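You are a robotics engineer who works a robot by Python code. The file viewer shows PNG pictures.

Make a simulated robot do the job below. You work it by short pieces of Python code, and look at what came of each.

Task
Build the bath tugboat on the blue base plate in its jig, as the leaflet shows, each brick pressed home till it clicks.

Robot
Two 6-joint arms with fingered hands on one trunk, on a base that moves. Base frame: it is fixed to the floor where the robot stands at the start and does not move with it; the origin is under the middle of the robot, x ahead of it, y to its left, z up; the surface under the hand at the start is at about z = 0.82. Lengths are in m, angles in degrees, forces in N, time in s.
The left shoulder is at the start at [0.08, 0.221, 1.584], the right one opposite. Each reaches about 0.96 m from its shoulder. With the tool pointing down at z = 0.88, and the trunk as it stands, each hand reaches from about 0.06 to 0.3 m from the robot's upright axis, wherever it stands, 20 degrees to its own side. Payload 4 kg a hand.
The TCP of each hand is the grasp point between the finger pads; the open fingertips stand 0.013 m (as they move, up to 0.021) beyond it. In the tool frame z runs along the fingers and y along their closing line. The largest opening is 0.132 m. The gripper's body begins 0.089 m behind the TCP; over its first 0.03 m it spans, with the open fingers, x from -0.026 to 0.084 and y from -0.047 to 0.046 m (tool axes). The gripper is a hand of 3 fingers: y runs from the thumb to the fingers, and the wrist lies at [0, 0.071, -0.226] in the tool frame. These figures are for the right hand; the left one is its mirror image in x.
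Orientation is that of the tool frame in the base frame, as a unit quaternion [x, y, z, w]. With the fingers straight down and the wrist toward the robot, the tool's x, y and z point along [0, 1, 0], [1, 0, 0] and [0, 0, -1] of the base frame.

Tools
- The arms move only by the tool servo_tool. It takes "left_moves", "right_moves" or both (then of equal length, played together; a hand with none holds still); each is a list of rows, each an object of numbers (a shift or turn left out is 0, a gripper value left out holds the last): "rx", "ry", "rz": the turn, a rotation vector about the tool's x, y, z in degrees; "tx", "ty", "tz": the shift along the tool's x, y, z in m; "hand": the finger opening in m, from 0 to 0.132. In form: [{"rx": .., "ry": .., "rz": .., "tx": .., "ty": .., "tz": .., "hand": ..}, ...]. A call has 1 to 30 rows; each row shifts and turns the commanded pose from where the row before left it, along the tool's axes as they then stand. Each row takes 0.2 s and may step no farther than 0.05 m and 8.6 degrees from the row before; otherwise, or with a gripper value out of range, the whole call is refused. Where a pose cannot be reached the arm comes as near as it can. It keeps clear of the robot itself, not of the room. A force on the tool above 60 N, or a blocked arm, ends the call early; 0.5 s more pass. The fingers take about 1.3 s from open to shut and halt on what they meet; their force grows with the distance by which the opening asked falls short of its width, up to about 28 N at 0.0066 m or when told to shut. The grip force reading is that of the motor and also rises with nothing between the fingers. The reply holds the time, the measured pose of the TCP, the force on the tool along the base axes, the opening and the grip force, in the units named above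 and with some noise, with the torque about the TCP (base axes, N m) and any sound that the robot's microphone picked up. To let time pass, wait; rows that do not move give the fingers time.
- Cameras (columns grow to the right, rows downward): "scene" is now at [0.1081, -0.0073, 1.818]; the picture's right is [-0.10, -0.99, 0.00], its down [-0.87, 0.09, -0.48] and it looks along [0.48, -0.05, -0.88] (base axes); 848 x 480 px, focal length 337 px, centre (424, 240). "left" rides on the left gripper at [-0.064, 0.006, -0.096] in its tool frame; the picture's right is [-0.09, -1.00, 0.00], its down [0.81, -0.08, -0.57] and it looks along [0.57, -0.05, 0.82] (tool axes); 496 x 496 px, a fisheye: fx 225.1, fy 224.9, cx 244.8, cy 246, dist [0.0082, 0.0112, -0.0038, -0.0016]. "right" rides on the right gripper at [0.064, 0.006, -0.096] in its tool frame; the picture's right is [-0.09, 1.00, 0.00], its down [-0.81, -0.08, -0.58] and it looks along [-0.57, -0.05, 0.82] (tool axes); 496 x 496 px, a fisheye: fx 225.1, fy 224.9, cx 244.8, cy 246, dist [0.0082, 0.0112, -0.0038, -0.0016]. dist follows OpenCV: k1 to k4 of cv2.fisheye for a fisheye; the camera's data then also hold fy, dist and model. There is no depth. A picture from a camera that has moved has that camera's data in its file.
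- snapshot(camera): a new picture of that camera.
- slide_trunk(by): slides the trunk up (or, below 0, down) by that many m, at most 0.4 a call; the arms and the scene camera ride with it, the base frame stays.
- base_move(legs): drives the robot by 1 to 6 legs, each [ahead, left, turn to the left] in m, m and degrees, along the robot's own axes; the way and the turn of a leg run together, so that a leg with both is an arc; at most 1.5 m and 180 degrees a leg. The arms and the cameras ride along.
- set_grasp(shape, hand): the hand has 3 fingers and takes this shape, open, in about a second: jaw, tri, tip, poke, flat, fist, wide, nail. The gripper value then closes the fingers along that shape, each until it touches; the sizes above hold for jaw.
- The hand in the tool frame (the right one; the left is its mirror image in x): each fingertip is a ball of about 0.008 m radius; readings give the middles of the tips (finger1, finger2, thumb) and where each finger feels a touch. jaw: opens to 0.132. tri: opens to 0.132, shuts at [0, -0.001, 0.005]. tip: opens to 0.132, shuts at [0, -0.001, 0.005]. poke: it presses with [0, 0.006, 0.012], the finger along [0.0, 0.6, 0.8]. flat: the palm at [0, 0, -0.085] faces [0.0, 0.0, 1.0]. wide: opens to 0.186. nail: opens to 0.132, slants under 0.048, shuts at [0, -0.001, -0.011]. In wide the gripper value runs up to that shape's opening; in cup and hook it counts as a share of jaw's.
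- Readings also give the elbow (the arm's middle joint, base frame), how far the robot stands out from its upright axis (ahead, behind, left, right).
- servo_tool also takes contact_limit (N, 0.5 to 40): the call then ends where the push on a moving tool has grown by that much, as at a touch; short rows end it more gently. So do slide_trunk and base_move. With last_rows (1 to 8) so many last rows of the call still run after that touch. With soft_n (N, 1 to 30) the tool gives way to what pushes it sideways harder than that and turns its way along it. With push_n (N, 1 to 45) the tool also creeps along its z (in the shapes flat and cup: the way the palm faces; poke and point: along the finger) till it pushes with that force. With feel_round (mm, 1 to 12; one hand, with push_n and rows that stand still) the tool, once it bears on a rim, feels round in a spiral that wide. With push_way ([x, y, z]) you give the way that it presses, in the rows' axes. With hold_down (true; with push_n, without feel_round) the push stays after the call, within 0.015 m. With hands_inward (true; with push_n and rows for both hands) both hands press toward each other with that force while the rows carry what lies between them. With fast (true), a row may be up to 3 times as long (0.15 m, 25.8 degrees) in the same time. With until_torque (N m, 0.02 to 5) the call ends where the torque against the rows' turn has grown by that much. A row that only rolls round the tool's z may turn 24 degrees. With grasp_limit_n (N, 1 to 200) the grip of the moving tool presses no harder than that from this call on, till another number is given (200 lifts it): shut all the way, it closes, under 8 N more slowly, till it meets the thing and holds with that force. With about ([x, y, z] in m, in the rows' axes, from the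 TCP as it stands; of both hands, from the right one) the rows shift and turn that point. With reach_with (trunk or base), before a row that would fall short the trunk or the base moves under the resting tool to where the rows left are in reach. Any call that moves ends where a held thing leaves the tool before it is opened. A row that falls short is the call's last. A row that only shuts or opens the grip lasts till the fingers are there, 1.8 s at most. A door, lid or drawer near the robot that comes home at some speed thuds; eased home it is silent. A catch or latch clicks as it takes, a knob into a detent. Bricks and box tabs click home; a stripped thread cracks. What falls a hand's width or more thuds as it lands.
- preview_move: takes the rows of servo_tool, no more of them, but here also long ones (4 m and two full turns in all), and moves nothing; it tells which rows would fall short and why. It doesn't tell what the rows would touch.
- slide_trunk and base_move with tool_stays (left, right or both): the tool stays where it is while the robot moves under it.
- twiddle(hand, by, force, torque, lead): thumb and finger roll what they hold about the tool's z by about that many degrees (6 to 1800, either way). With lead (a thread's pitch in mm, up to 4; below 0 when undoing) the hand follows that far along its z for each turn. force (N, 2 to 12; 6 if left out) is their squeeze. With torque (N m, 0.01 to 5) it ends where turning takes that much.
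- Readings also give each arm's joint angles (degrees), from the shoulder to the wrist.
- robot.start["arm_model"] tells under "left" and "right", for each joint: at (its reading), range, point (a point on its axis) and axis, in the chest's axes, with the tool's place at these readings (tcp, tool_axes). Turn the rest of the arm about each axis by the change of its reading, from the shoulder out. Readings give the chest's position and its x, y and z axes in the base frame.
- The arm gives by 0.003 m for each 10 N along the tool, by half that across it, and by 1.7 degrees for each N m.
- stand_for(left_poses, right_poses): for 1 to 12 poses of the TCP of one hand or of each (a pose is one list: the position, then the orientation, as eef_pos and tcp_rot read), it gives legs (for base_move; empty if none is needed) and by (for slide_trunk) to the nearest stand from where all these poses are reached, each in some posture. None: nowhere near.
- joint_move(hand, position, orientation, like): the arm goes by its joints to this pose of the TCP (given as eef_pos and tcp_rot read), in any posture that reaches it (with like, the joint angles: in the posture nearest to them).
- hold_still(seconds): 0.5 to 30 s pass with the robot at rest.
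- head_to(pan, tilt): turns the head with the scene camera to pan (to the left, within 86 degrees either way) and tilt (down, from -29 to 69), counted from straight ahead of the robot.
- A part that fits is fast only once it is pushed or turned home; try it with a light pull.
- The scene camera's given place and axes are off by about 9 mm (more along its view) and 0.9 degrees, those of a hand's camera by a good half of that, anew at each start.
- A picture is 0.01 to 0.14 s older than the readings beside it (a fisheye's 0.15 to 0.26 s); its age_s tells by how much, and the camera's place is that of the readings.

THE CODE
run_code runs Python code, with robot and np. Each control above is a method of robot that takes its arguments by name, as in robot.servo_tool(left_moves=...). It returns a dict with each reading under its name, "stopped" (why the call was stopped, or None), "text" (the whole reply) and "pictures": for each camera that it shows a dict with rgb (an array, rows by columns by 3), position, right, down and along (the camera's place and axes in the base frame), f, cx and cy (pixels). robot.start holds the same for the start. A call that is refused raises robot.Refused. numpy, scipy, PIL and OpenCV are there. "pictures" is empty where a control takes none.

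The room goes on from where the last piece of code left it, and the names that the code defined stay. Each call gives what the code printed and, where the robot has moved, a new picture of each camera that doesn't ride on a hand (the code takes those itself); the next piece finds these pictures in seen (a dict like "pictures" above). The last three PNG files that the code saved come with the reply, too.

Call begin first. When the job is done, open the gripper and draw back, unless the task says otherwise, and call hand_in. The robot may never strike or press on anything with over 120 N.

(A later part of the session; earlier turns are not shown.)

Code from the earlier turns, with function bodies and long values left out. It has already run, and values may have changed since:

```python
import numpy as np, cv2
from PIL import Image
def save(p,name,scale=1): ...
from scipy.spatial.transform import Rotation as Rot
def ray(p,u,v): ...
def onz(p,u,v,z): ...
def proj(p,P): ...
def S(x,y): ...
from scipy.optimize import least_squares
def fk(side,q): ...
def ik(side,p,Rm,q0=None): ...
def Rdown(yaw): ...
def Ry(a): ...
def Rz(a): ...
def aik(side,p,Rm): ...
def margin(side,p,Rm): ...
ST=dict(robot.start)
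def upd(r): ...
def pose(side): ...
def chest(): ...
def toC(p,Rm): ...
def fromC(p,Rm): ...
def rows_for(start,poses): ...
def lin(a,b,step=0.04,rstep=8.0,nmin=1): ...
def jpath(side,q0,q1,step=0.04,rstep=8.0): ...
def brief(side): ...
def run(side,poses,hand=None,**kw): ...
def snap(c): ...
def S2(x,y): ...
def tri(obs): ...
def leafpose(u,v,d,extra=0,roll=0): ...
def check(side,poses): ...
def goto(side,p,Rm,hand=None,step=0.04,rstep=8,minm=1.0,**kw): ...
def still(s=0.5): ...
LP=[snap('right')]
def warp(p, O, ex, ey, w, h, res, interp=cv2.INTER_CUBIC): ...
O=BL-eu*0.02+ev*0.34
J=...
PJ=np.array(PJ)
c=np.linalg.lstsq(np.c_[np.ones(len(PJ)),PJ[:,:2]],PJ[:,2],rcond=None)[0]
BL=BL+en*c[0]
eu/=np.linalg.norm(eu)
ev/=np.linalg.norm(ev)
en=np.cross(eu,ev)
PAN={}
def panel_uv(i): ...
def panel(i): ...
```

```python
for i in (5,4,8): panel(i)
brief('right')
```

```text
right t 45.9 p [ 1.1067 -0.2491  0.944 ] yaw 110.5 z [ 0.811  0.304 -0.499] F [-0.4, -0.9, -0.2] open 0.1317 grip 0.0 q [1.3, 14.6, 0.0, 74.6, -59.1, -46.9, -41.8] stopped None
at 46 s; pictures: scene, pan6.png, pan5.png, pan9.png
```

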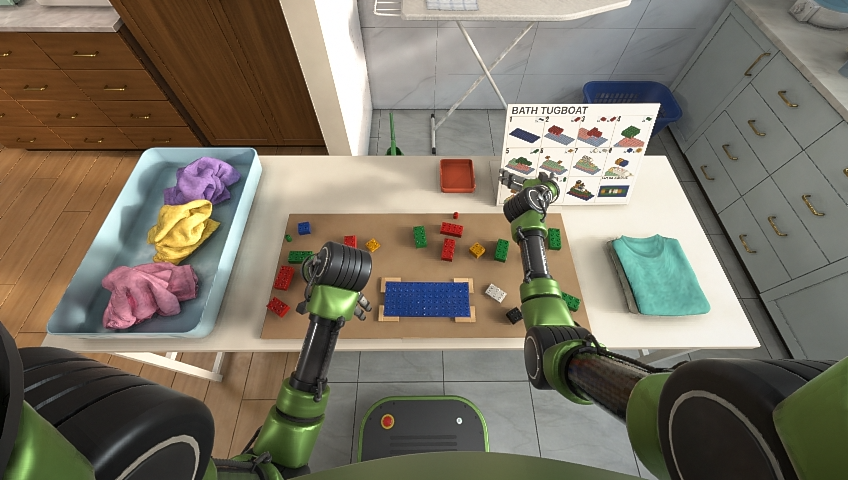

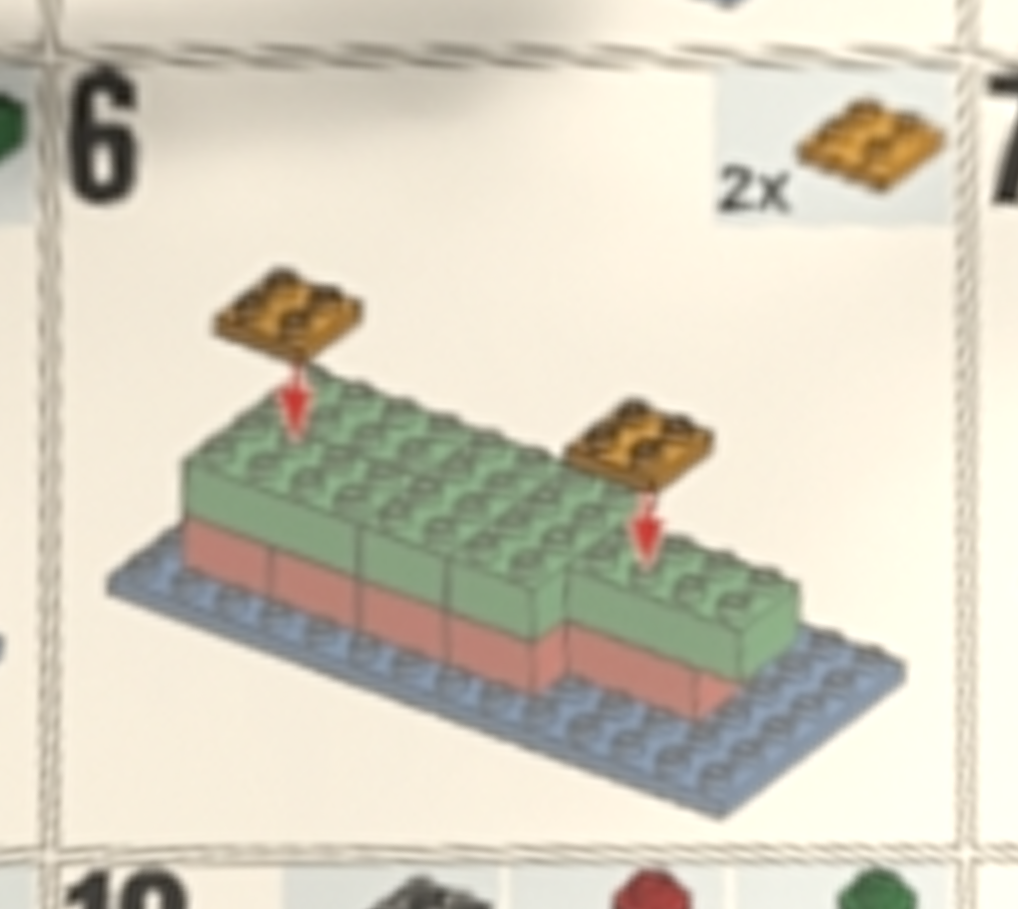

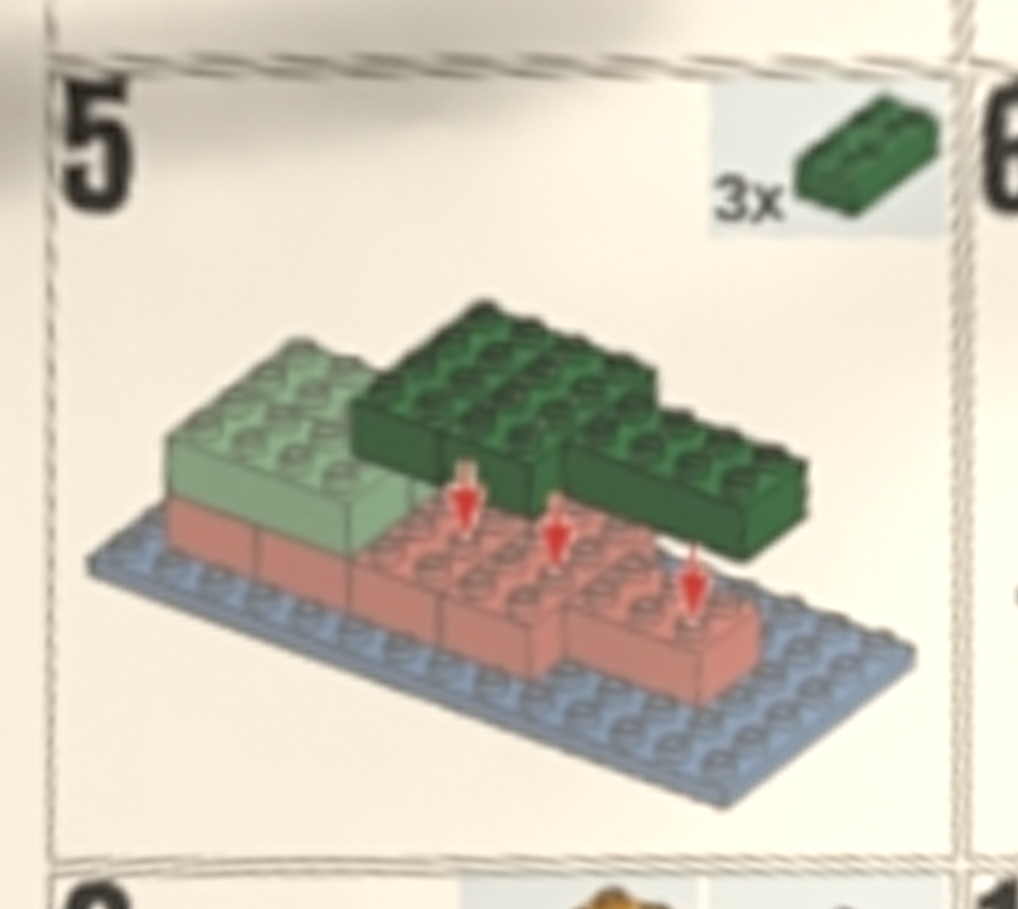

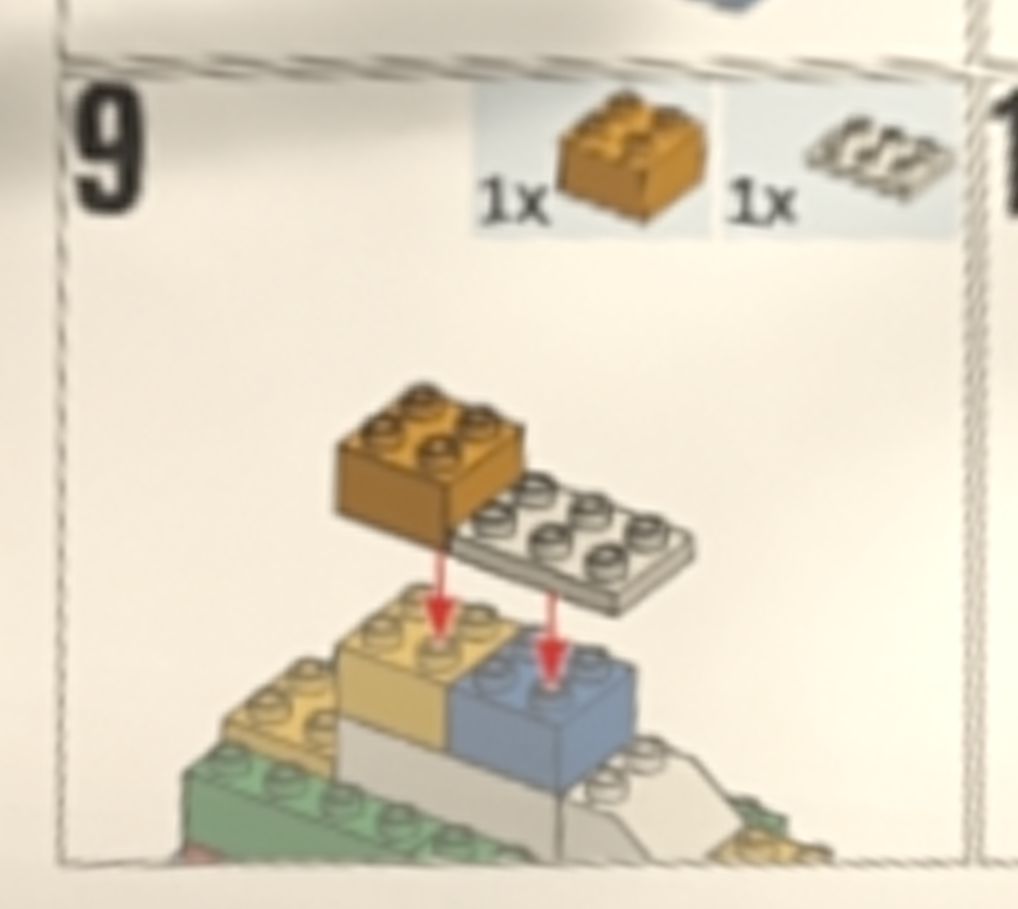

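```python
for i in (9,10,11): panel(i)
brief('right')
```

```text
right t 51.7 p [ 1.2113 -0.534   0.9425] yaw 110.4 z [ 0.811  0.304 -0.5  ] F [0.1, -0.2, -0.1] open 0.1317 grip 0.1 q [33.7, 32.9, 0.0, 46.2, -39.0, -15.3, -68.1] stopped None
at 52 s; pictures: scene, pan10.png, pan11.png, pan12.png
```

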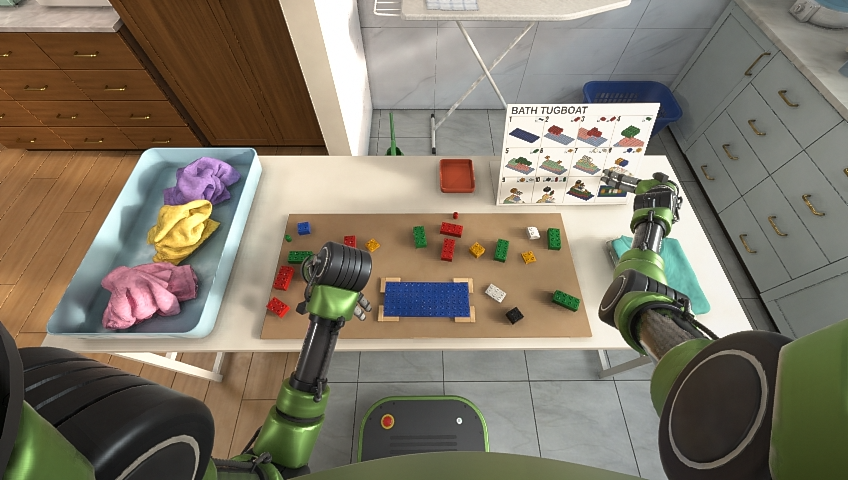

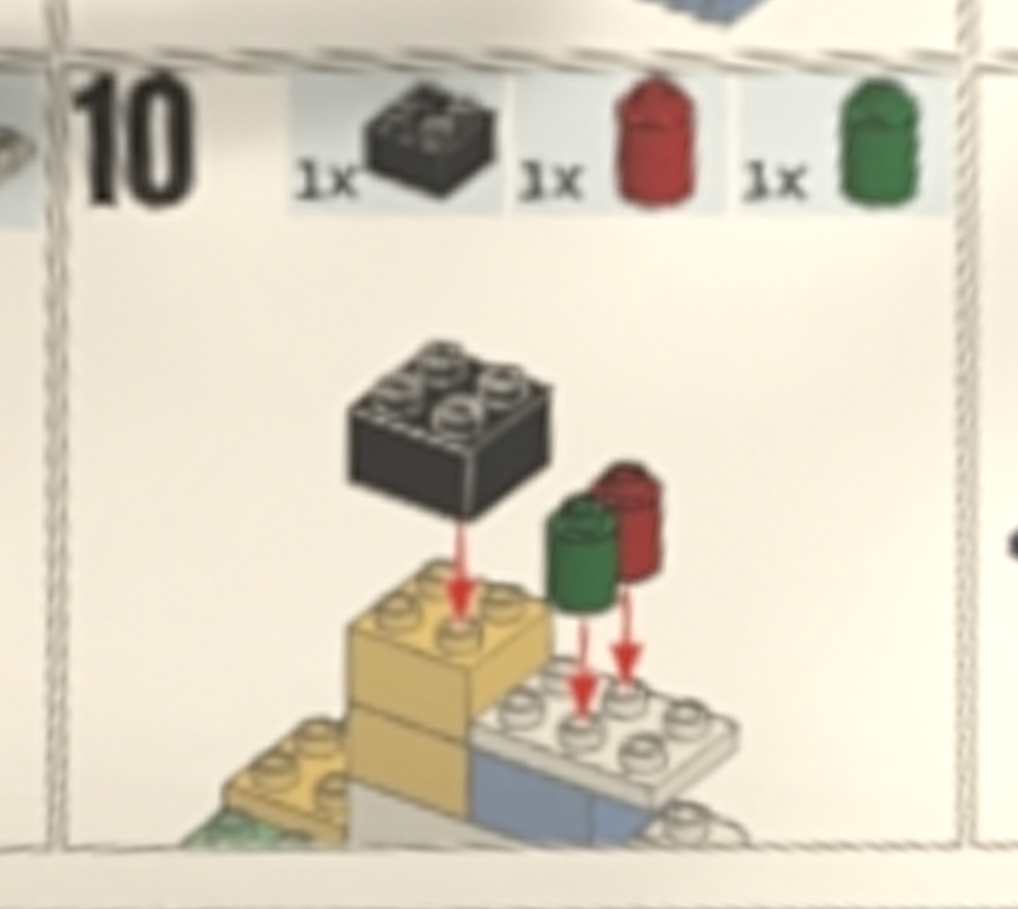

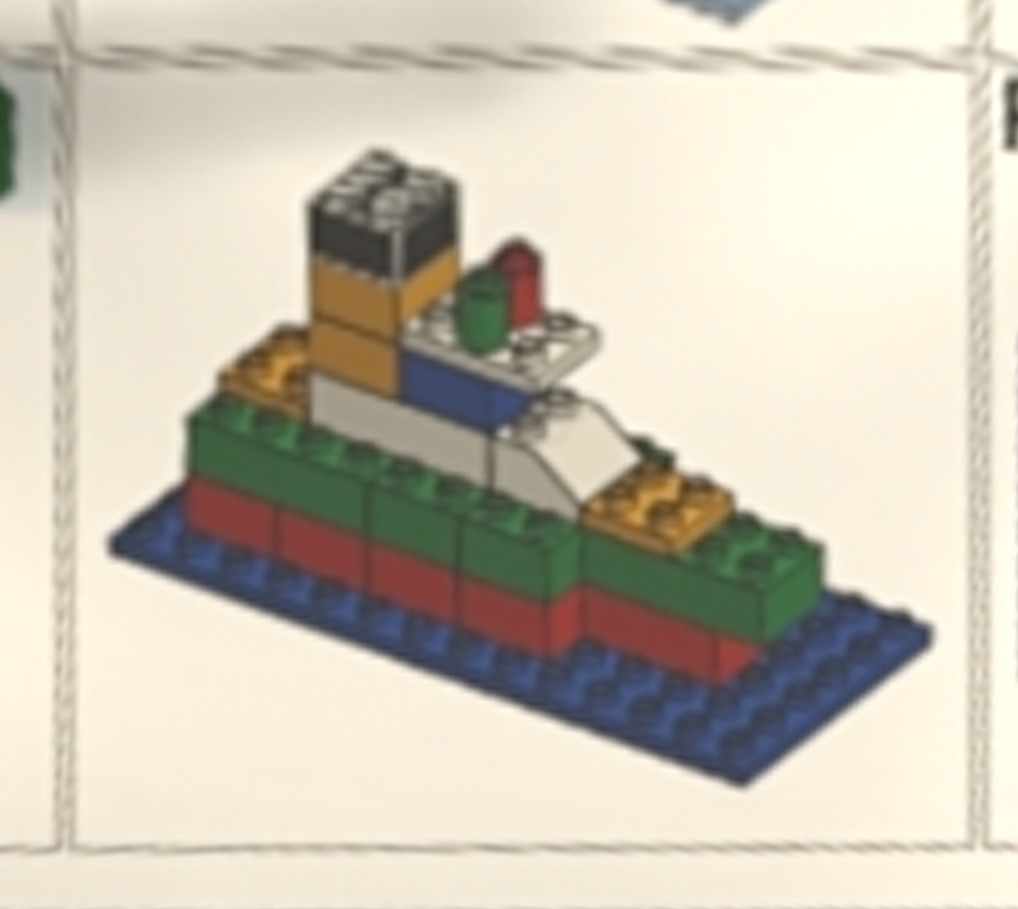

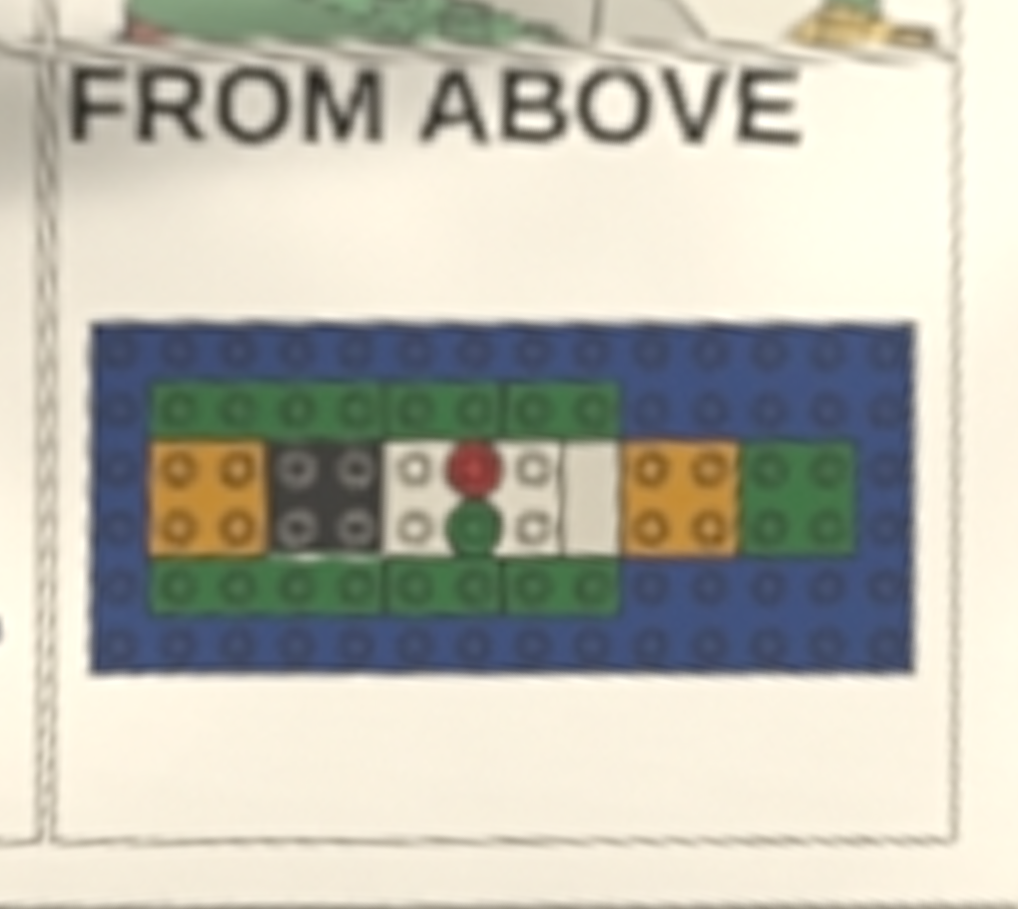

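```python
TH=19.9; TC=np.array([0.703,-0.087,0.0])
def T2W(x,y,z): return TC+Rz(np.radians(TH))@np.array([x,y,z],float)
def W2T(p): return Rz(np.radians(TH)).T@(np.asarray(p)-TC)
def RD(yaw): return Rdown(yaw+TH)
u,v=panel_uv(11); goto('right',*leafpose(u-0.05,v+0.06,0.26,10))
goto('left',T2W(-0.1,0.28,1.0),RD(-125))
goto('right',T2W(0.02,-0.2,1.0),RD(130))
goto('right',T2W(0.02,-0.03,0.92),RD(130)); still(); brief('right')
pr=snap('right'); save(pr,'r.png',2)
```

```text
right t 60.5 p [ 0.7293 -0.1085  0.922 ] yaw 149.7 z [-0.002 -0.001 -1.   ] F [-0.6, 0.5, -0.1] open 0.1317 grip 0.1 q [-36.5, 3.4, 0.0, 103.8, -40.8, -101.4, -103.4] stopped None
at 61 s; pictures: scene, r.png
```

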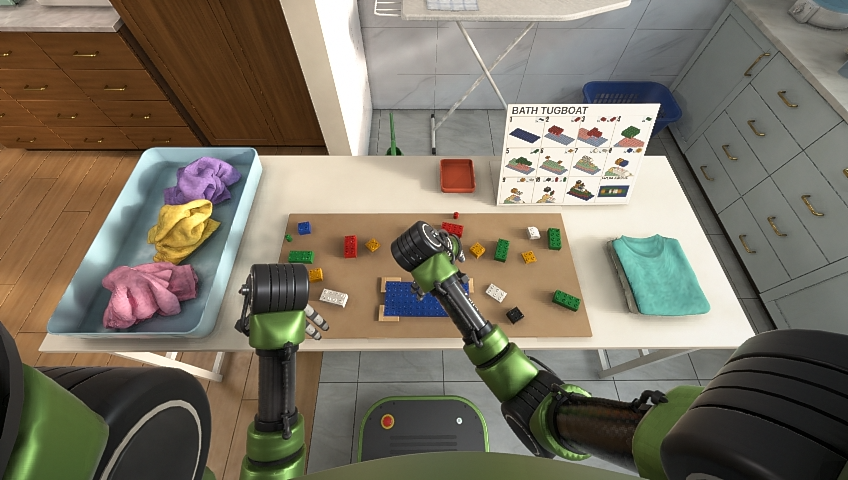

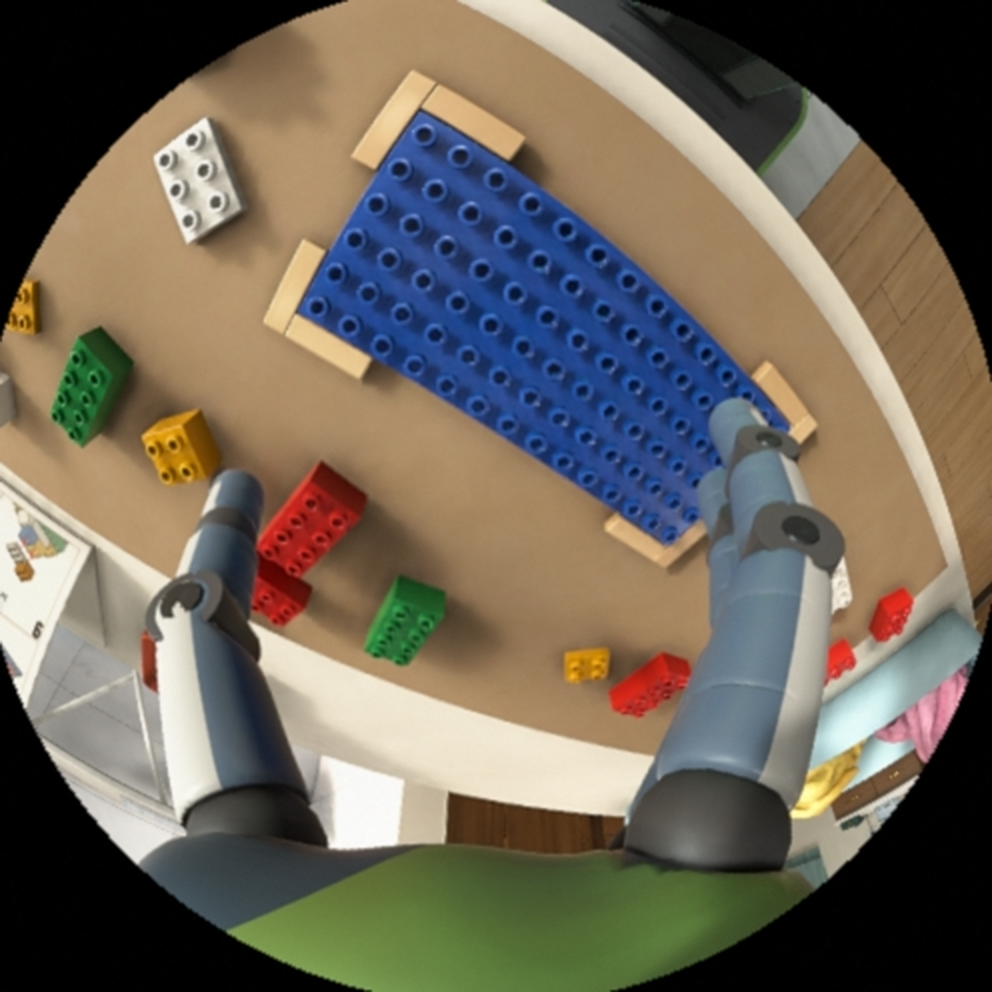

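```python
CAL={'left':[],'right':[]}
def shot(side,wait=0.6):
    r=still(wait); p=snap(side); p=dict(p); p['tcp']=pose(side); p['side']=side; p['q']=list(ST[side+'_joint angles']); p['chest']=chest(); p['tips']=np.array(ST[side+'_fingertips']); return p
def tiltR(yaw,ax=0,ay=0): return RD(yaw)@Rot.from_rotvec(np.radians([ax,ay,0])).as_matrix()
CAL['right'].append(shot('right'))
for (x,y,z,yaw,ax,ay) in [(0.03,0.02,0.88,130,0,0),(0.0,0.03,0.875,155,0,0),(0,0.06,0.87,180,0,0),(0,0.0,0.87,180,0,0),(0,-0.05,0.87,180,0,0),(0,0.02,0.93,180,0,0),(0,0.0,0.91,180,0,15),(0,0.03,0.90,180,0,-12),(0,0.02,0.91,165,12,0),(0,0.02,0.91,165,-12,0),(0.04,0.0,0.88,115,0,0),(0.04,0.0,0.89,100,0,-12)]:
    try: goto('right',T2W(x,y,z),tiltR(yaw,ax,ay))
    except RuntimeError as e: print('skip',x,y,z,yaw,e); continue
    CAL['right'].append(shot('right')); brief('right')
def topview(p,cx,cy,z,w,h,res):
    # table frame view: up = +Xt, right = -Yt
    ex=Rz(np.radians(TH))@[0,-1,0]; ey=Rz(np.radians(TH))@[-1,0,0]
    return warp(p,T2W(cx,cy,z)-ex*w/2-ey*h/2,ex,ey,w,h,res)
Image.fromarray(np.vstack([topview(CAL['right'][i],0,0,0.83,0.28,0.13,0.0002) for i in (1,4)])).save('w0.png')
```

```text
right t 62.8 p [ 0.7257 -0.0578  0.8794] yaw 150.2 z [ 0.001  0.01  -1.   ] F [-0.4, -0.3, 0.1] open 0.1317 grip 0.0 q [-40.6, 8.5, 0.0, 90.7, -40.2, -97.2, -94.9] stopped None
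right t 64.7 p [ 0.6936 -0.0596  0.8743] yaw 175.0 z [-0.    -0.003 -1.   ] F [0.2, 0.2, -0.2] open 0.1317 grip 0.0 q [-43.8, 1.8, 0.0, 97.8, -37.3, -84.6, -112.2] stopped None
right t 66.6 p [ 0.6818 -0.0304  0.8711] yaw -160.0 z [ 0.004 -0.001 -1.   ] F [0.4, 0.2, 0.5] open 0.1317 grip 0.1 q [-44.8, 0.9, 0.0, 98.0, -29.3, -70.8, -131.8] stopped None
right t 68.3 p [ 0.7042 -0.0861  0.8688] yaw -160.2 z [-0.005 -0.004 -1.   ] F [-0.9, 0.1, -0.4] open 0.1317 grip 0.1 q [-37.5, -4.6, 0.0, 103.9, -25.2, -68.1, -139.0] stopped None
right t 69.9 p [ 0.7197 -0.1343  0.8706] yaw -160.0 z [ 0.002 -0.004 -1.   ] F [-0.7, 0.3, 0.0] open 0.1317 grip 0.0 q [-30.7, -9.4, 0.0, 108.6, -21.8, -65.1, -145.6] stopped None
right t 71.6 p [ 0.6966 -0.0677  0.9305] yaw -160.0 z [-0.001  0.006 -1.   ] F [-0.2, 0.6, 0.0] open 0.1317 grip 0.1 q [-40.1, -2.0, 0.0, 111.3, -25.2, -77.8, -140.8] stopped None
right t 73.2 p [ 0.7006 -0.0865  0.908 ] yaw -160.2 z [ 0.088 -0.244 -0.966] F [-0.7, 0.5, -0.8] open 0.1317 grip 0.1 q [-44.7, 1.2, 0.0, 103.0, -37.0, -82.9, -142.6] stopped None
right t 75.3 p [ 0.6954 -0.0605  0.9015] yaw -159.9 z [-0.07   0.195 -0.978] F [-0.2, 0.5, -0.4] open 0.1317 grip 0.1 q [-35.0, -6.2, 0.0, 110.0, -15.6, -65.3, -138.6] stopped None
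right t 77.1 p [ 0.6968 -0.0694  0.9106] yaw -175.2 z [ 0.206  0.016 -0.978] F [-0.1, -0.2, 0.6] open 0.1317 grip 0.2 q [-48.2, -4.1, 0.0, 107.1, -46.1, -78.6, -116.8] stopped None
right t 78.9 p [ 0.6954 -0.0667  0.9091] yaw -175.5 z [-0.208 -0.011 -0.978] F [-0.2, -0.3, 1.4] open 0.1317 grip 0.1 q [-36.4, 4.0, 0.0, 102.8, -21.7, -88.5, -130.6] stopped None
right t 81.5 p [ 0.7385 -0.0741  0.8816] yaw 135.0 z [ 0.004  0.002 -1.   ] F [-0.6, -0.1, -0.8] open 0.1317 grip 0.0 q [-38.1, 10.4, 0.0, 88.3, -40.7, -105.1, -85.3] stopped None
right t 83.2 p [ 0.7415 -0.0734  0.8895] yaw 119.8 z [ 0.177  0.103 -0.979] F [0.0, 0.8, 0.8] open 0.1317 grip 0.1 q [-39.7, 7.4, 0.0, 92.8, -42.0, -108.6, -66.3] stopped None
at 83 s; pictures: scene, w0.png
```

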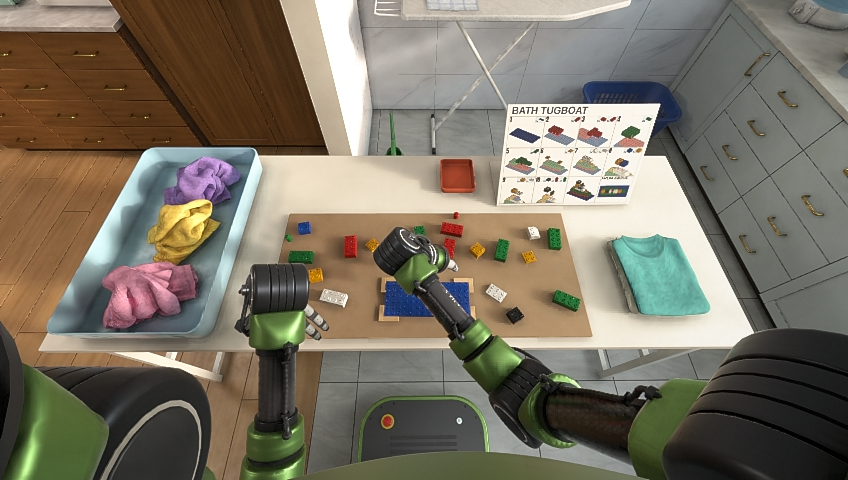

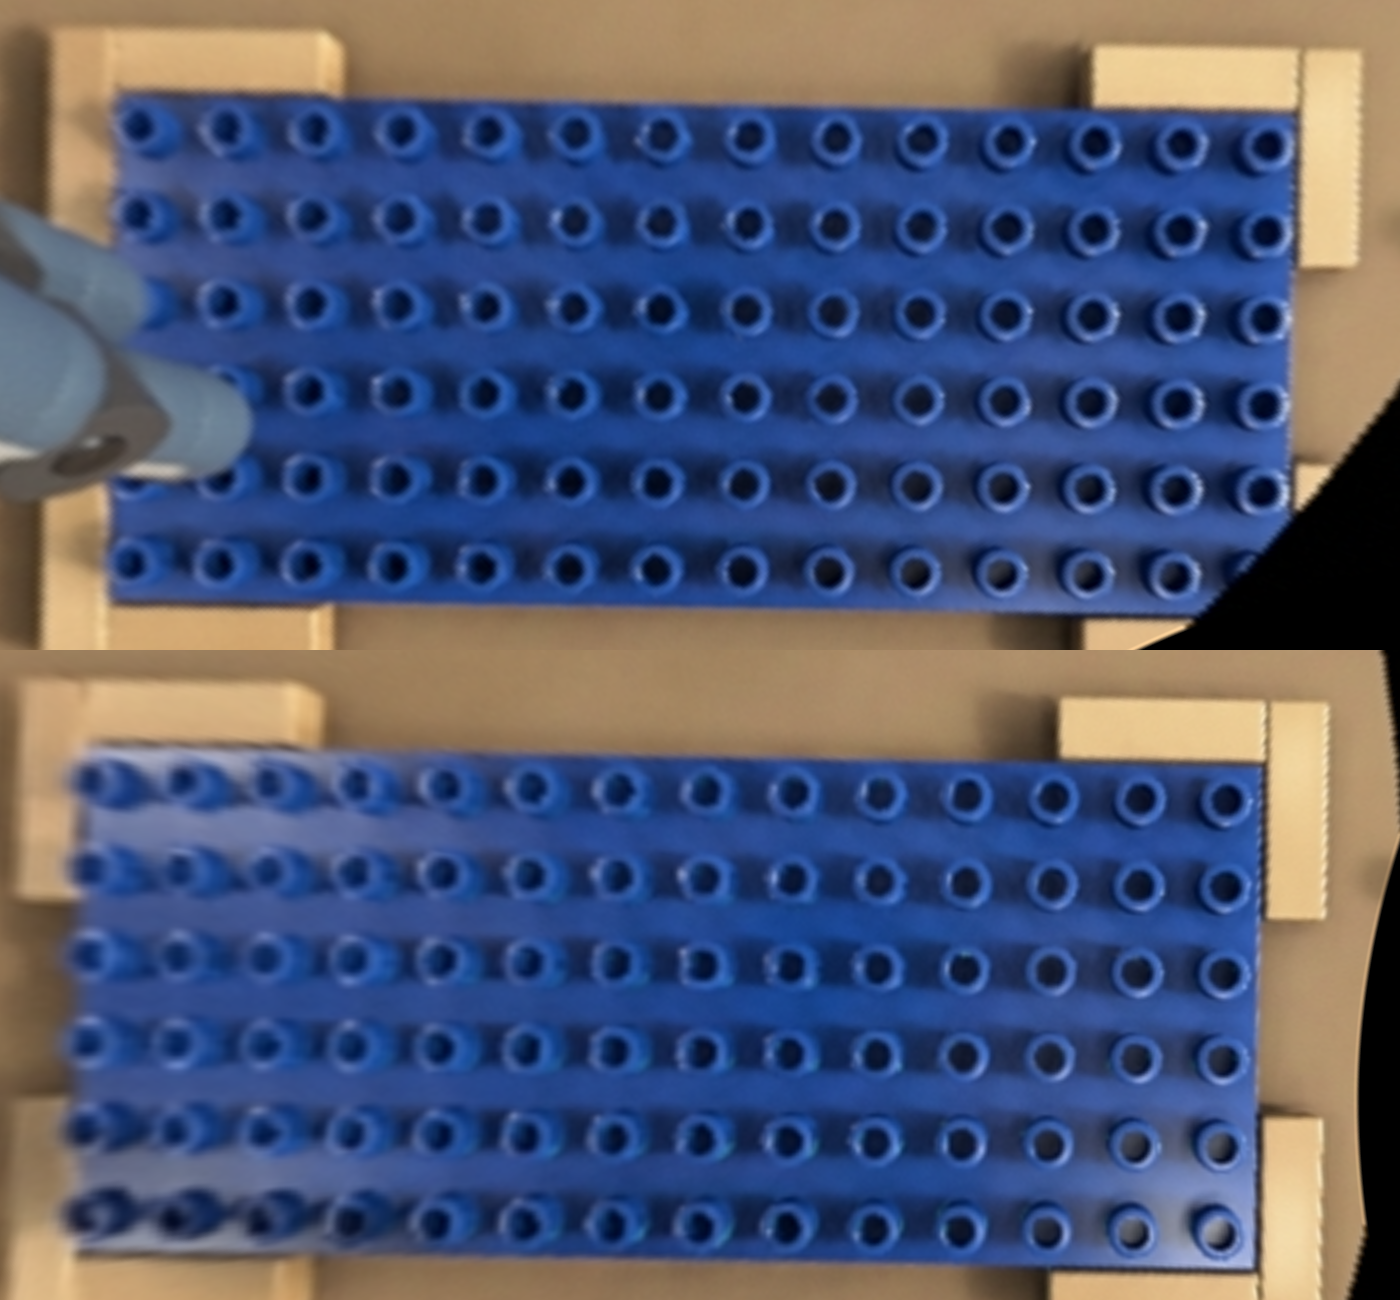

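```python
from scipy.ndimage import map_coordinates, gaussian_filter
PIT=0.016
# given mount: camera in tool frame, from the readings
def given_mount(L):
    ts=[];Rs=[]
    for p in L:
        t,Rm=p['tcp']; ts.append(Rm.T@(p['position']-t)); Rs.append(Rm.T@np.stack([p['right'],p['down'],p['along']],1))
    print(np.std(ts,0).round(5), np.degrees(Rot.from_matrix(np.array(Rs)@Rs[0].T).as_rotvec().std(0)).round(3))
    return np.mean(ts,0),Rot.from_matrix(np.array(Rs)).mean().as_matrix()
GM={'right':given_mount(CAL['right'])}; print(GM)
MT={'right':GM['right']}
def tcp_of(p):
    t0,R0_=GM[p['side']]; Rc=Rot.from_matrix(np.stack([p['right'],p['down'],p['along']],1)).as_matrix(); Rm=Rc@R0_.T
    return p['position']-Rm@t0,Rm
def cam(p,mount=None,tcp=None):
    t,Rm=tcp_of(p) if tcp is None else tcp; t0,R0_=MT[p['side']] if mount is None else mount
    q=dict(p); Rc=Rm@R0_; q['position']=t+Rm@t0; q['right'],q['down'],q['along']=Rc.T; return q
def find_hole(q,P,Rm,img,search=0.003,rin=0.0031,res=0.0002):
    h=search+rin+0.0012; n=int(round(h/res)); g=np.arange(-n,n+1)*res
    X,Y=np.meshgrid(g,g); uv=proj(q,P+X[...,None]*Rm[:,0]+Y[...,None]*Rm[:,1]).astype(np.float32)
    if np.hypot(uv[...,0]-248,uv[...,1]-248).max()>258 or uv.min()<1 or uv.max()>494: return None
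    I=cv2.remap(img,uv[...,0],uv[...,1],cv2.INTER_CUBIC); I=np.log(np.maximum(I,0)+20)
    gy,gx=np.gradient(I); mag=np.hypot(gx,gy); s=1/(mag+0.02); gx=gx*s; gy=gy*s
    m=int(round((rin+0.0012)/res)); k=np.arange(-m,m+1)*res; KX,KY=np.meshgrid(k,k); KR=np.hypot(KX,KY)+1e-9
    w=np.exp(-0.5*((KR-rin)/0.0003)**2); w/=w.sum()
    Sx=cv2.matchTemplate(gx.astype(np.float32),(w*KX/KR).astype(np.float32),cv2.TM_CCORR)+cv2.matchTemplate(gy.astype(np.float32),(w*KY/KR).astype(np.float32),cv2.TM_CCORR)
    iy,ix=np.unravel_index(Sx.argmax(),Sx.shape); N=Sx.shape[0]
    if ix in(0,N-1) or iy in(0,N-1): return None
    par=lambda a,b,c:0.5*(a-c)/(a-2*b+c)
    dx=(ix+par(*Sx[iy,ix-1:ix+2])-(N-1)/2)*res; dy=(iy+par(*Sx[iy-1:iy+2,ix])-(N-1)/2)*res
    return dx,dy,Sx[iy,ix]
def plate_studs():
    return np.array([[(j-2.5)*PIT,(6.5-i)*PIT,0] for i in range(14) for j in range(6)])
def plate_pose(x): return np.array(x[:3]),Rz(np.radians(x[3]))
PL=[*T2W(-0.005,0.001,0.841),19.3]
def detect(p,PLp,search,rin=0.0031):
    q=cam(p); t,Rm=PLp; img=p['rgb'].astype(np.float32).max(2); out=[]
    for s in plate_studs():
        P=t+Rm@s; d=q['position']-P
        if d[2]/np.linalg.norm(d)<0.72: continue
        f=find_hole(q,P,Rm,img,search,rin)
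        if f is None: continue
        out.append((*s,*proj(q,P+Rm@[f[0],f[1],0]),*f))
    return np.array(out)
for p in CAL['right']:
    D=detect(p,plate_pose(PL),0.007); print(len(D),np.median(D[:,5:7],0).round(4),np.std(D[:,5:7],0).round(4),np.percentile(D[:,7],[10,50,90]).round(2))
for rin in (0.0026,0.0028,0.003,0.0032,0.0034): print(rin,np.median(detect(CAL['right'][4],plate_pose(PL),0.007,rin)[:,7]))
```

```text
[0.00072 0.00093 0.00062] [0.088 0.069 0.113]
{'right': (array([ 0.06486289,  0.00583778, -0.0961547 ]), array([[-9.23984011e-02, -8.14780044e-01, -5.72360039e-01],
       [ 9.95721755e-01, -7.51173038e-02, -5.38105667e-02],
       [ 8.49632962e-04, -5.74883353e-01,  8.18234935e-01]]))}
75 [-0.0015 -0.0031] [0.0009 0.001 ] [0.54 0.65 0.72]
79 [-0.002 -0.003] [0.0008 0.0011] [0.67 0.73 0.79]
72 [-0.0001 -0.002 ] [0.0006 0.0003] [0.63 0.71 0.78]
64 [-0.0027  0.0011] [0.0003 0.0003] [0.65 0.71 0.78]
60 [-0.0017  0.0012] [0.0003 0.0002] [0.65 0.7  0.78]
42 [-0.0021  0.0002] [0.0002 0.0003] [0.62 0.68 0.74]
83 [-0.0021  0.0016] [0.0006 0.0022] [0.55 0.65 0.73]
84 [-0.0017  0.0004] [0.0005 0.0002] [0.54 0.66 0.71]
60 [-0.0022  0.0018] [0.0005 0.0011] [0.59 0.7  0.75]
82 [-0.0012  0.0001] [0.0006 0.0007] [0.56 0.68 0.77]
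84 [-0.0028 -0.0011] [0.001  0.0013] [0.52 0.65 0.74]
82 [-0.0031 -0.0033] [0.001  0.0013] [0.67 0.73 0.79]
81 [-0.0025 -0.0048] [0.0005 0.0007] [0.7  0.75 0.8 ]
0.0026 0.8082505166530609
0.0028 0.7912499904632568
0.003 0.7471750378608704
0.0032 0.6472142338752747
0.0034 0.5320978760719299
at 83 s; pictures: none, as the robot has not moved
```

```python
for i in (3,5): print([p['position'] for p in PAN[i]])
RIN=0.0027
def pnp(q,S_,uv,t,Rm,prior=None):
    def f(x): return (proj(q,t+x[:3]+S_@(Rot.from_rotvec(x[3:]).as_matrix()@Rm).T)-uv).ravel()
    s=least_squares(f,np.zeros(6),loss='soft_l1',f_scale=0.3,x_scale=[1e-3]*3+[1e-2]*3)
    return t+s.x[:3],Rot.from_rotvec(s.x[3:]).as_matrix()@Rm,s.fun.reshape(-1,2)
def plate_in(p,PLp,s0=0.007):
    t,Rm=PLp; q=cam(p)
    for search in (s0,0.0015,0.001):
        D=detect(p,(t,Rm),search,RIN); D=D[D[:,7]>0.55]
        t,Rm,res=pnp(q,D[:,:3],D[:,3:5],t,Rm)
    ok=np.hypot(*res.T)<0.8
    p['D']=D[ok]
    return t,Rm,res
for p in CAL['right']:
    t,Rm,res=plate_in(p,plate_pose(PL)); print(len(res),np.median(np.hypot(*res.T)).round(2),t.round(4),Rot.from_matrix(Rm).as_euler('ZYX',degrees=True).round(2))
```

```text
[array([ 1.1844, -0.5366,  1.0896]), array([ 1.1844, -0.5366,  1.0896]), array([ 1.1844, -0.5366,  1.0896])]
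[array([ 1.0724, -0.364 ,  1.0143]), array([ 1.0724, -0.364 ,  1.0143]), array([ 1.0724, -0.364 ,  1.0143])]
73 0.13 [ 0.6977 -0.0913  0.8412] [ 1.908e+01 -1.000e-02  2.300e-01]
77 0.14 [ 0.6971 -0.0913  0.8416] [19.06 -0.02  0.4 ]
73 0.16 [ 0.6986 -0.0896  0.8405] [18.82 -0.07  0.33]
66 0.15 [ 0.695  -0.0877  0.8412] [18.96  0.17  0.24]
60 0.19 [ 0.6962 -0.0871  0.8411] [18.95  0.16  0.26]
42 0.13 [ 0.6963 -0.0884  0.8416] [18.96  0.1   0.16]
81 0.14 [ 0.6955 -0.087   0.8416] [18.88  0.22  0.27]
82 0.12 [ 0.6963 -0.0879  0.8406] [18.88  0.03  0.26]
65 0.15 [ 0.6954 -0.087   0.8419] [18.9   0.18  0.1 ]
82 0.15 [ 0.6967 -0.0885  0.8425] [19.   -0.15  0.43]
82 0.16 [ 0.6955 -0.0894  0.8398] [18.98  0.1   0.13]
78 0.12 [ 0.6961 -0.092   0.8408] [19.06 -0.03  0.38]
82 0.12 [ 0.697  -0.0932  0.8422] [18.96 -0.09  0.33]
at 83 s; pictures: none, as the robot has not moved
```

```python
def meanpose(L): return np.mean([a for a,b in L],0),Rot.from_matrix(np.array([b for a,b in L])).mean().as_matrix()
def camframe(q): return q['position'],np.stack([q['right'],q['down'],q['along']],1)
def handeye(side,PL0,free_scale=False):
    obs=[]
    for p in CAL[side]:
        t,Rm,res=plate_in(p,plate_pose(PL0)); c,C=camframe(cam(p))
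        obs.append((meanpose([tcp_of(p),p['tcp']]),C.T@(t-c),C.T@Rm))
    t0,R0_=MT[side]
    def f(x):
        tm=t0+x[:3]; Rm_=R0_@Rot.from_rotvec(x[3:6]).as_matrix(); tp=np.array(PL0[:3])+x[6:9]; Rp=Rot.from_rotvec(x[9:12]).as_matrix()@Rz(np.radians(PL0[3])); sc=1+(x[12] if free_scale else 0)
        out=[]
        for (t,Rt),a,A in obs:
            out+=list((t+Rt@(tm+Rm_@a*sc)-tp)/0.0005)+list(Rot.from_matrix(Rt@Rm_@A@Rp.T).as_rotvec()/np.radians(0.1))
        return np.r_[out,x[12]*(0 if free_scale else 1)]
    s=least_squares(f,np.zeros(13),x_scale=1e-3); x=s.x
    cov=np.linalg.inv(s.jac.T@s.jac); sd=np.sqrt(np.diag(cov))
    print('res mm',(s.fun[:-1].reshape(-1,6)[:,:3].std(0)*0.5).round(2),'deg',(s.fun[:-1].reshape(-1,6)[:,3:].std(0)*0.1).round(3))
    print('mount',(t0+x[:3]).round(4),np.degrees(x[3:6]).round(2),'sd',sd[:3].round(4),np.degrees(sd[3:6]).round(2))
    print('plate',(np.array(PL0[:3])+x[6:9]).round(4),(np.degrees(x[9:12])+[0,0,PL0[3]]).round(2),'sd',sd[6:9].round(4),'scale',x[12].round(4),sd[12].round(4))
    return (t0+x[:3],R0_@Rot.from_rotvec(x[3:6]).as_matrix()),[*(np.array(PL0[:3])+x[6:9]),PL0[3]+np.degrees(x[11])]
PL=[0.6963,-0.089,0.8412,18.95]
handeye('right',PL,True); m,pl_=handeye('right',PL)
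goto('right',T2W(-0.05,-0.28,0.97),RD(130))
goto('left',T2W(0.02,0.03,0.92),RD(-130)); CAL['left'].append(shot('left'))
for (x,y,z,yaw,ax,ay) in [(0.03,0.02,0.88,130,0,0),(0.0,0.03,0.875,155,0,0),(0,0.06,0.875,180,0,0),(0,0.0,0.875,180,0,0),(0,-0.03,0.875,180,0,0),(0,0.02,0.93,180,0,0),(0,0.0,0.92,180,0,20),(0,0.03,0.91,180,0,-18),(0,0.02,0.92,165,18,0),(0,0.02,0.92,165,-18,0),(0.04,0.0,0.88,115,0,0),(0.04,0.0,0.89,100,0,-12)]:
    try: goto('left',T2W(x,-y,z),tiltR(-yaw,ax,-ay))
    except RuntimeError as e: print('skip',x,y,z,yaw,e); continue
    CAL['left'].append(shot('left'))
brief('left')
GM['left']=given_mount(CAL['left']); MT['left']=GM['left']; print(GM['left'])
for p in CAL['left']:
    D=detect(p,plate_pose(PL),0.007,RIN); print(len(D),np.median(D[:,5:7],0).round(4),np.std(D[:,5:7],0).round(4),np.percentile(D[:,7],[10,50,90]).round(2))
Image.fromarray(np.vstack([topview(CAL['left'][i],0,0,0.841,0.28,0.13,0.0002) for i in (1,4)])).save('w0.png')
```

```text
res mm [0.34 0.27 0.38] deg [0.074 0.094 0.045]
mount [ 0.0665  0.0106 -0.0981] [ 0.06  0.01 -0.38] sd [0.0004 0.0004 0.0011] [0.06 0.11 0.14]
plate [ 0.6923 -0.0909  0.8434] [ 0.16 -0.06 19.27] sd [0.0003 0.0003 0.0011] scale -0.0021 0.0041
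res mm [0.35 0.26 0.38] deg [0.074 0.094 0.045]
mount [ 0.0666  0.0107 -0.0983] [ 0.06  0.01 -0.38] sd [0.0003 0.0004 0.0011] [0.06 0.11 0.14]
plate [ 0.6922 -0.0908  0.8432] [ 0.16 -0.06 19.27] sd [0.0003 0.0003 0.0011] scale 0.0 1.0
left t 111.7 p [ 0.7417 -0.0745  0.8902] yaw -79.8 z [ 0.204  0.038 -0.978] F [0.2, 0.1, -0.2] open 0.132 grip 0.0 q [-41.6, 8.8, 0.0, 91.2, -42.0, -109.0, -65.2] stopped None
[0.00077 0.00058 0.00069] [0.097 0.101 0.086]
(array([-0.06399714,  0.00576429, -0.09567838]), array([[-9.26445619e-02,  8.14480089e-01,  5.72747038e-01],
       [-9.95698752e-01, -7.63552049e-02, -5.24774090e-02],
       [ 9.90412717e-04, -5.75145257e-01,  8.18050703e-01]]))
77 [ 0.0058 -0.0016] [0.0038 0.002 ] [0.32 0.8  0.84]
52 [ 0.0066 -0.002 ] [0.0036 0.0017] [0.27 0.84 0.85]
47 [0.0066 0.0005] [0.0048 0.0025] [0.28 0.84 0.86]
64 [0.0065 0.0029] [0.0032 0.0015] [0.3  0.85 0.87]
38 [0.0065 0.0018] [0.0039 0.0019] [0.27 0.85 0.87]
10 [0.0068 0.0032] [0.004 0.001] [0.25 0.86 0.87]
82 [0.006  0.0037] [0.0034 0.002 ] [0.33 0.79 0.84]
Traceback (most recent call last):
  File "code25", line 33, in <module>
    D=detect(p,plate_pose(PL),0.007,RIN); print(len(D),np.median(D[:,5:7],0).round(4),np.std(D[:,5:7],0).round(4),np.percentile(D[:,7],[10,50,90]).round(2))
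                                                                 ~^^^^^^^
IndexError: too many indices for array: array is 1-dimensional, but 2 were indexed
at 112 s; pictures: scene
```

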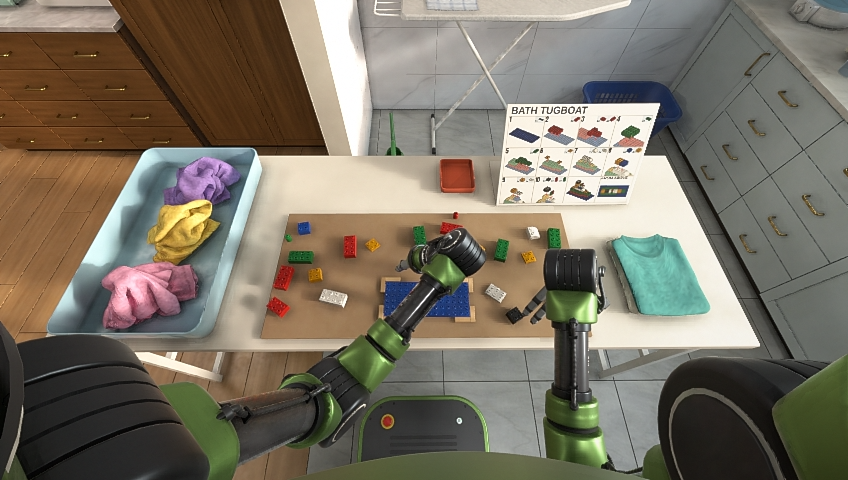

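```python
MT['right']=m; PLR=pl_
Image.fromarray(np.vstack([topview(cam(CAL[s][3]),0,0,0.843,0.28,0.13,0.0002) for s in ('right','left')])).save('w0.png')
```

```text
at 112 s; pictures: w0.png
```

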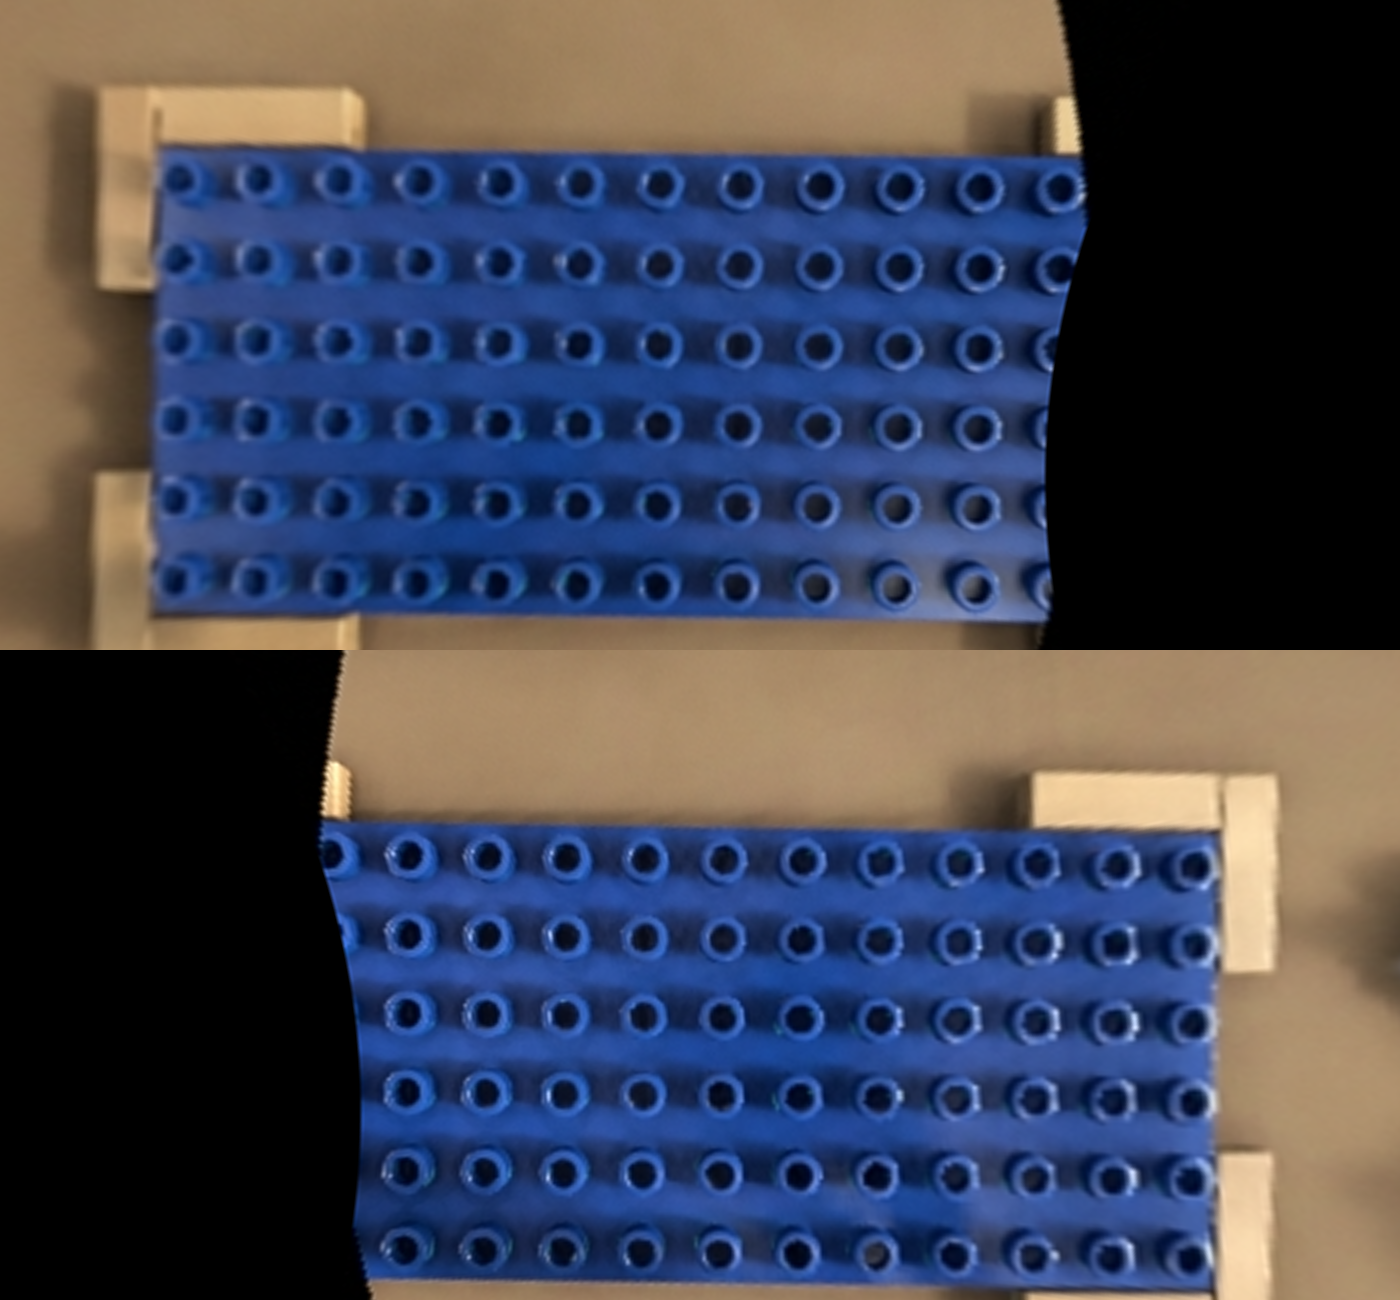

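```python
PL0=[*T2W(-0.016,0.002,0.841),19.0]
for p in CAL['left']:
    t,Rm,res=plate_in(p,plate_pose(PL0)); print(len(res),np.median(np.hypot(*res.T)).round(2),t.round(4),Rot.from_matrix(Rm).as_euler('ZYX',degrees=True).round(2))
handeye('left',PL0,True); m,PLL=handeye('left',PL0)
print(PLR)
```

```text
74 0.12 [ 0.6874 -0.0938  0.841 ] [19.12  0.21  0.13]
76 0.16 [ 0.6884 -0.094   0.8407] [19.18  0.18  0.3 ]
74 0.14 [ 0.6876 -0.0915  0.8406] [19.25  0.13  0.23]
66 0.14 [ 0.6863 -0.0895  0.8409] [ 1.915e+01 -1.000e-02  1.500e-01]
65 0.16 [ 0.6873 -0.0903  0.8395] [19.29 -0.03  0.32]
53 0.13 [ 0.6872 -0.089   0.84  ] [19.25 -0.03  0.28]
84 0.13 [ 0.6858 -0.0889  0.8397] [19.24  0.06  0.26]
84 0.12 [ 0.6879 -0.0888  0.8414] [19.2   0.09  0.19]
56 0.09 [ 0.6876 -0.0907  0.8402] [19.24  0.13  0.35]
84 0.13 [ 0.6878 -0.0903  0.8402] [19.22 -0.04  0.32]
83 0.14 [ 0.6857 -0.0907  0.8425] [19.13  0.07  0.07]
76 0.14 [ 0.6889 -0.0951  0.8421] [19.24  0.2   0.24]
82 0.16 [ 0.6914 -0.0955  0.8399] [19.31  0.37  0.19]
res mm [0.59 0.26 0.47] deg [0.074 0.073 0.039]
mount [-0.0617  0.0009 -0.0976] [-0.21  0.03 -0.16] sd [0.0004 0.0003 0.0008] [0.06 0.09 0.11]
plate [ 0.6925 -0.0905  0.8426] [ 0.03  0.08 19.37] sd [0.0003 0.0003 0.0009] scale 0.0011 0.0044
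res mm [0.59 0.26 0.48] deg [0.074 0.073 0.039]
mount [-0.0617  0.0009 -0.0975] [-0.2   0.03 -0.16] sd [0.0003 0.0003 0.0008] [0.06 0.09 0.11]
plate [ 0.6925 -0.0905  0.8427] [ 0.03  0.08 19.37] sd [0.0003 0.0003 0.0008] scale 0.0 1.0
[np.float64(0.6922081211692253), np.float64(-0.09084326034822768), np.float64(0.8432406815764031), np.float64(19.269775728968703)]
at 112 s; pictures: none, as the robot has not moved
```

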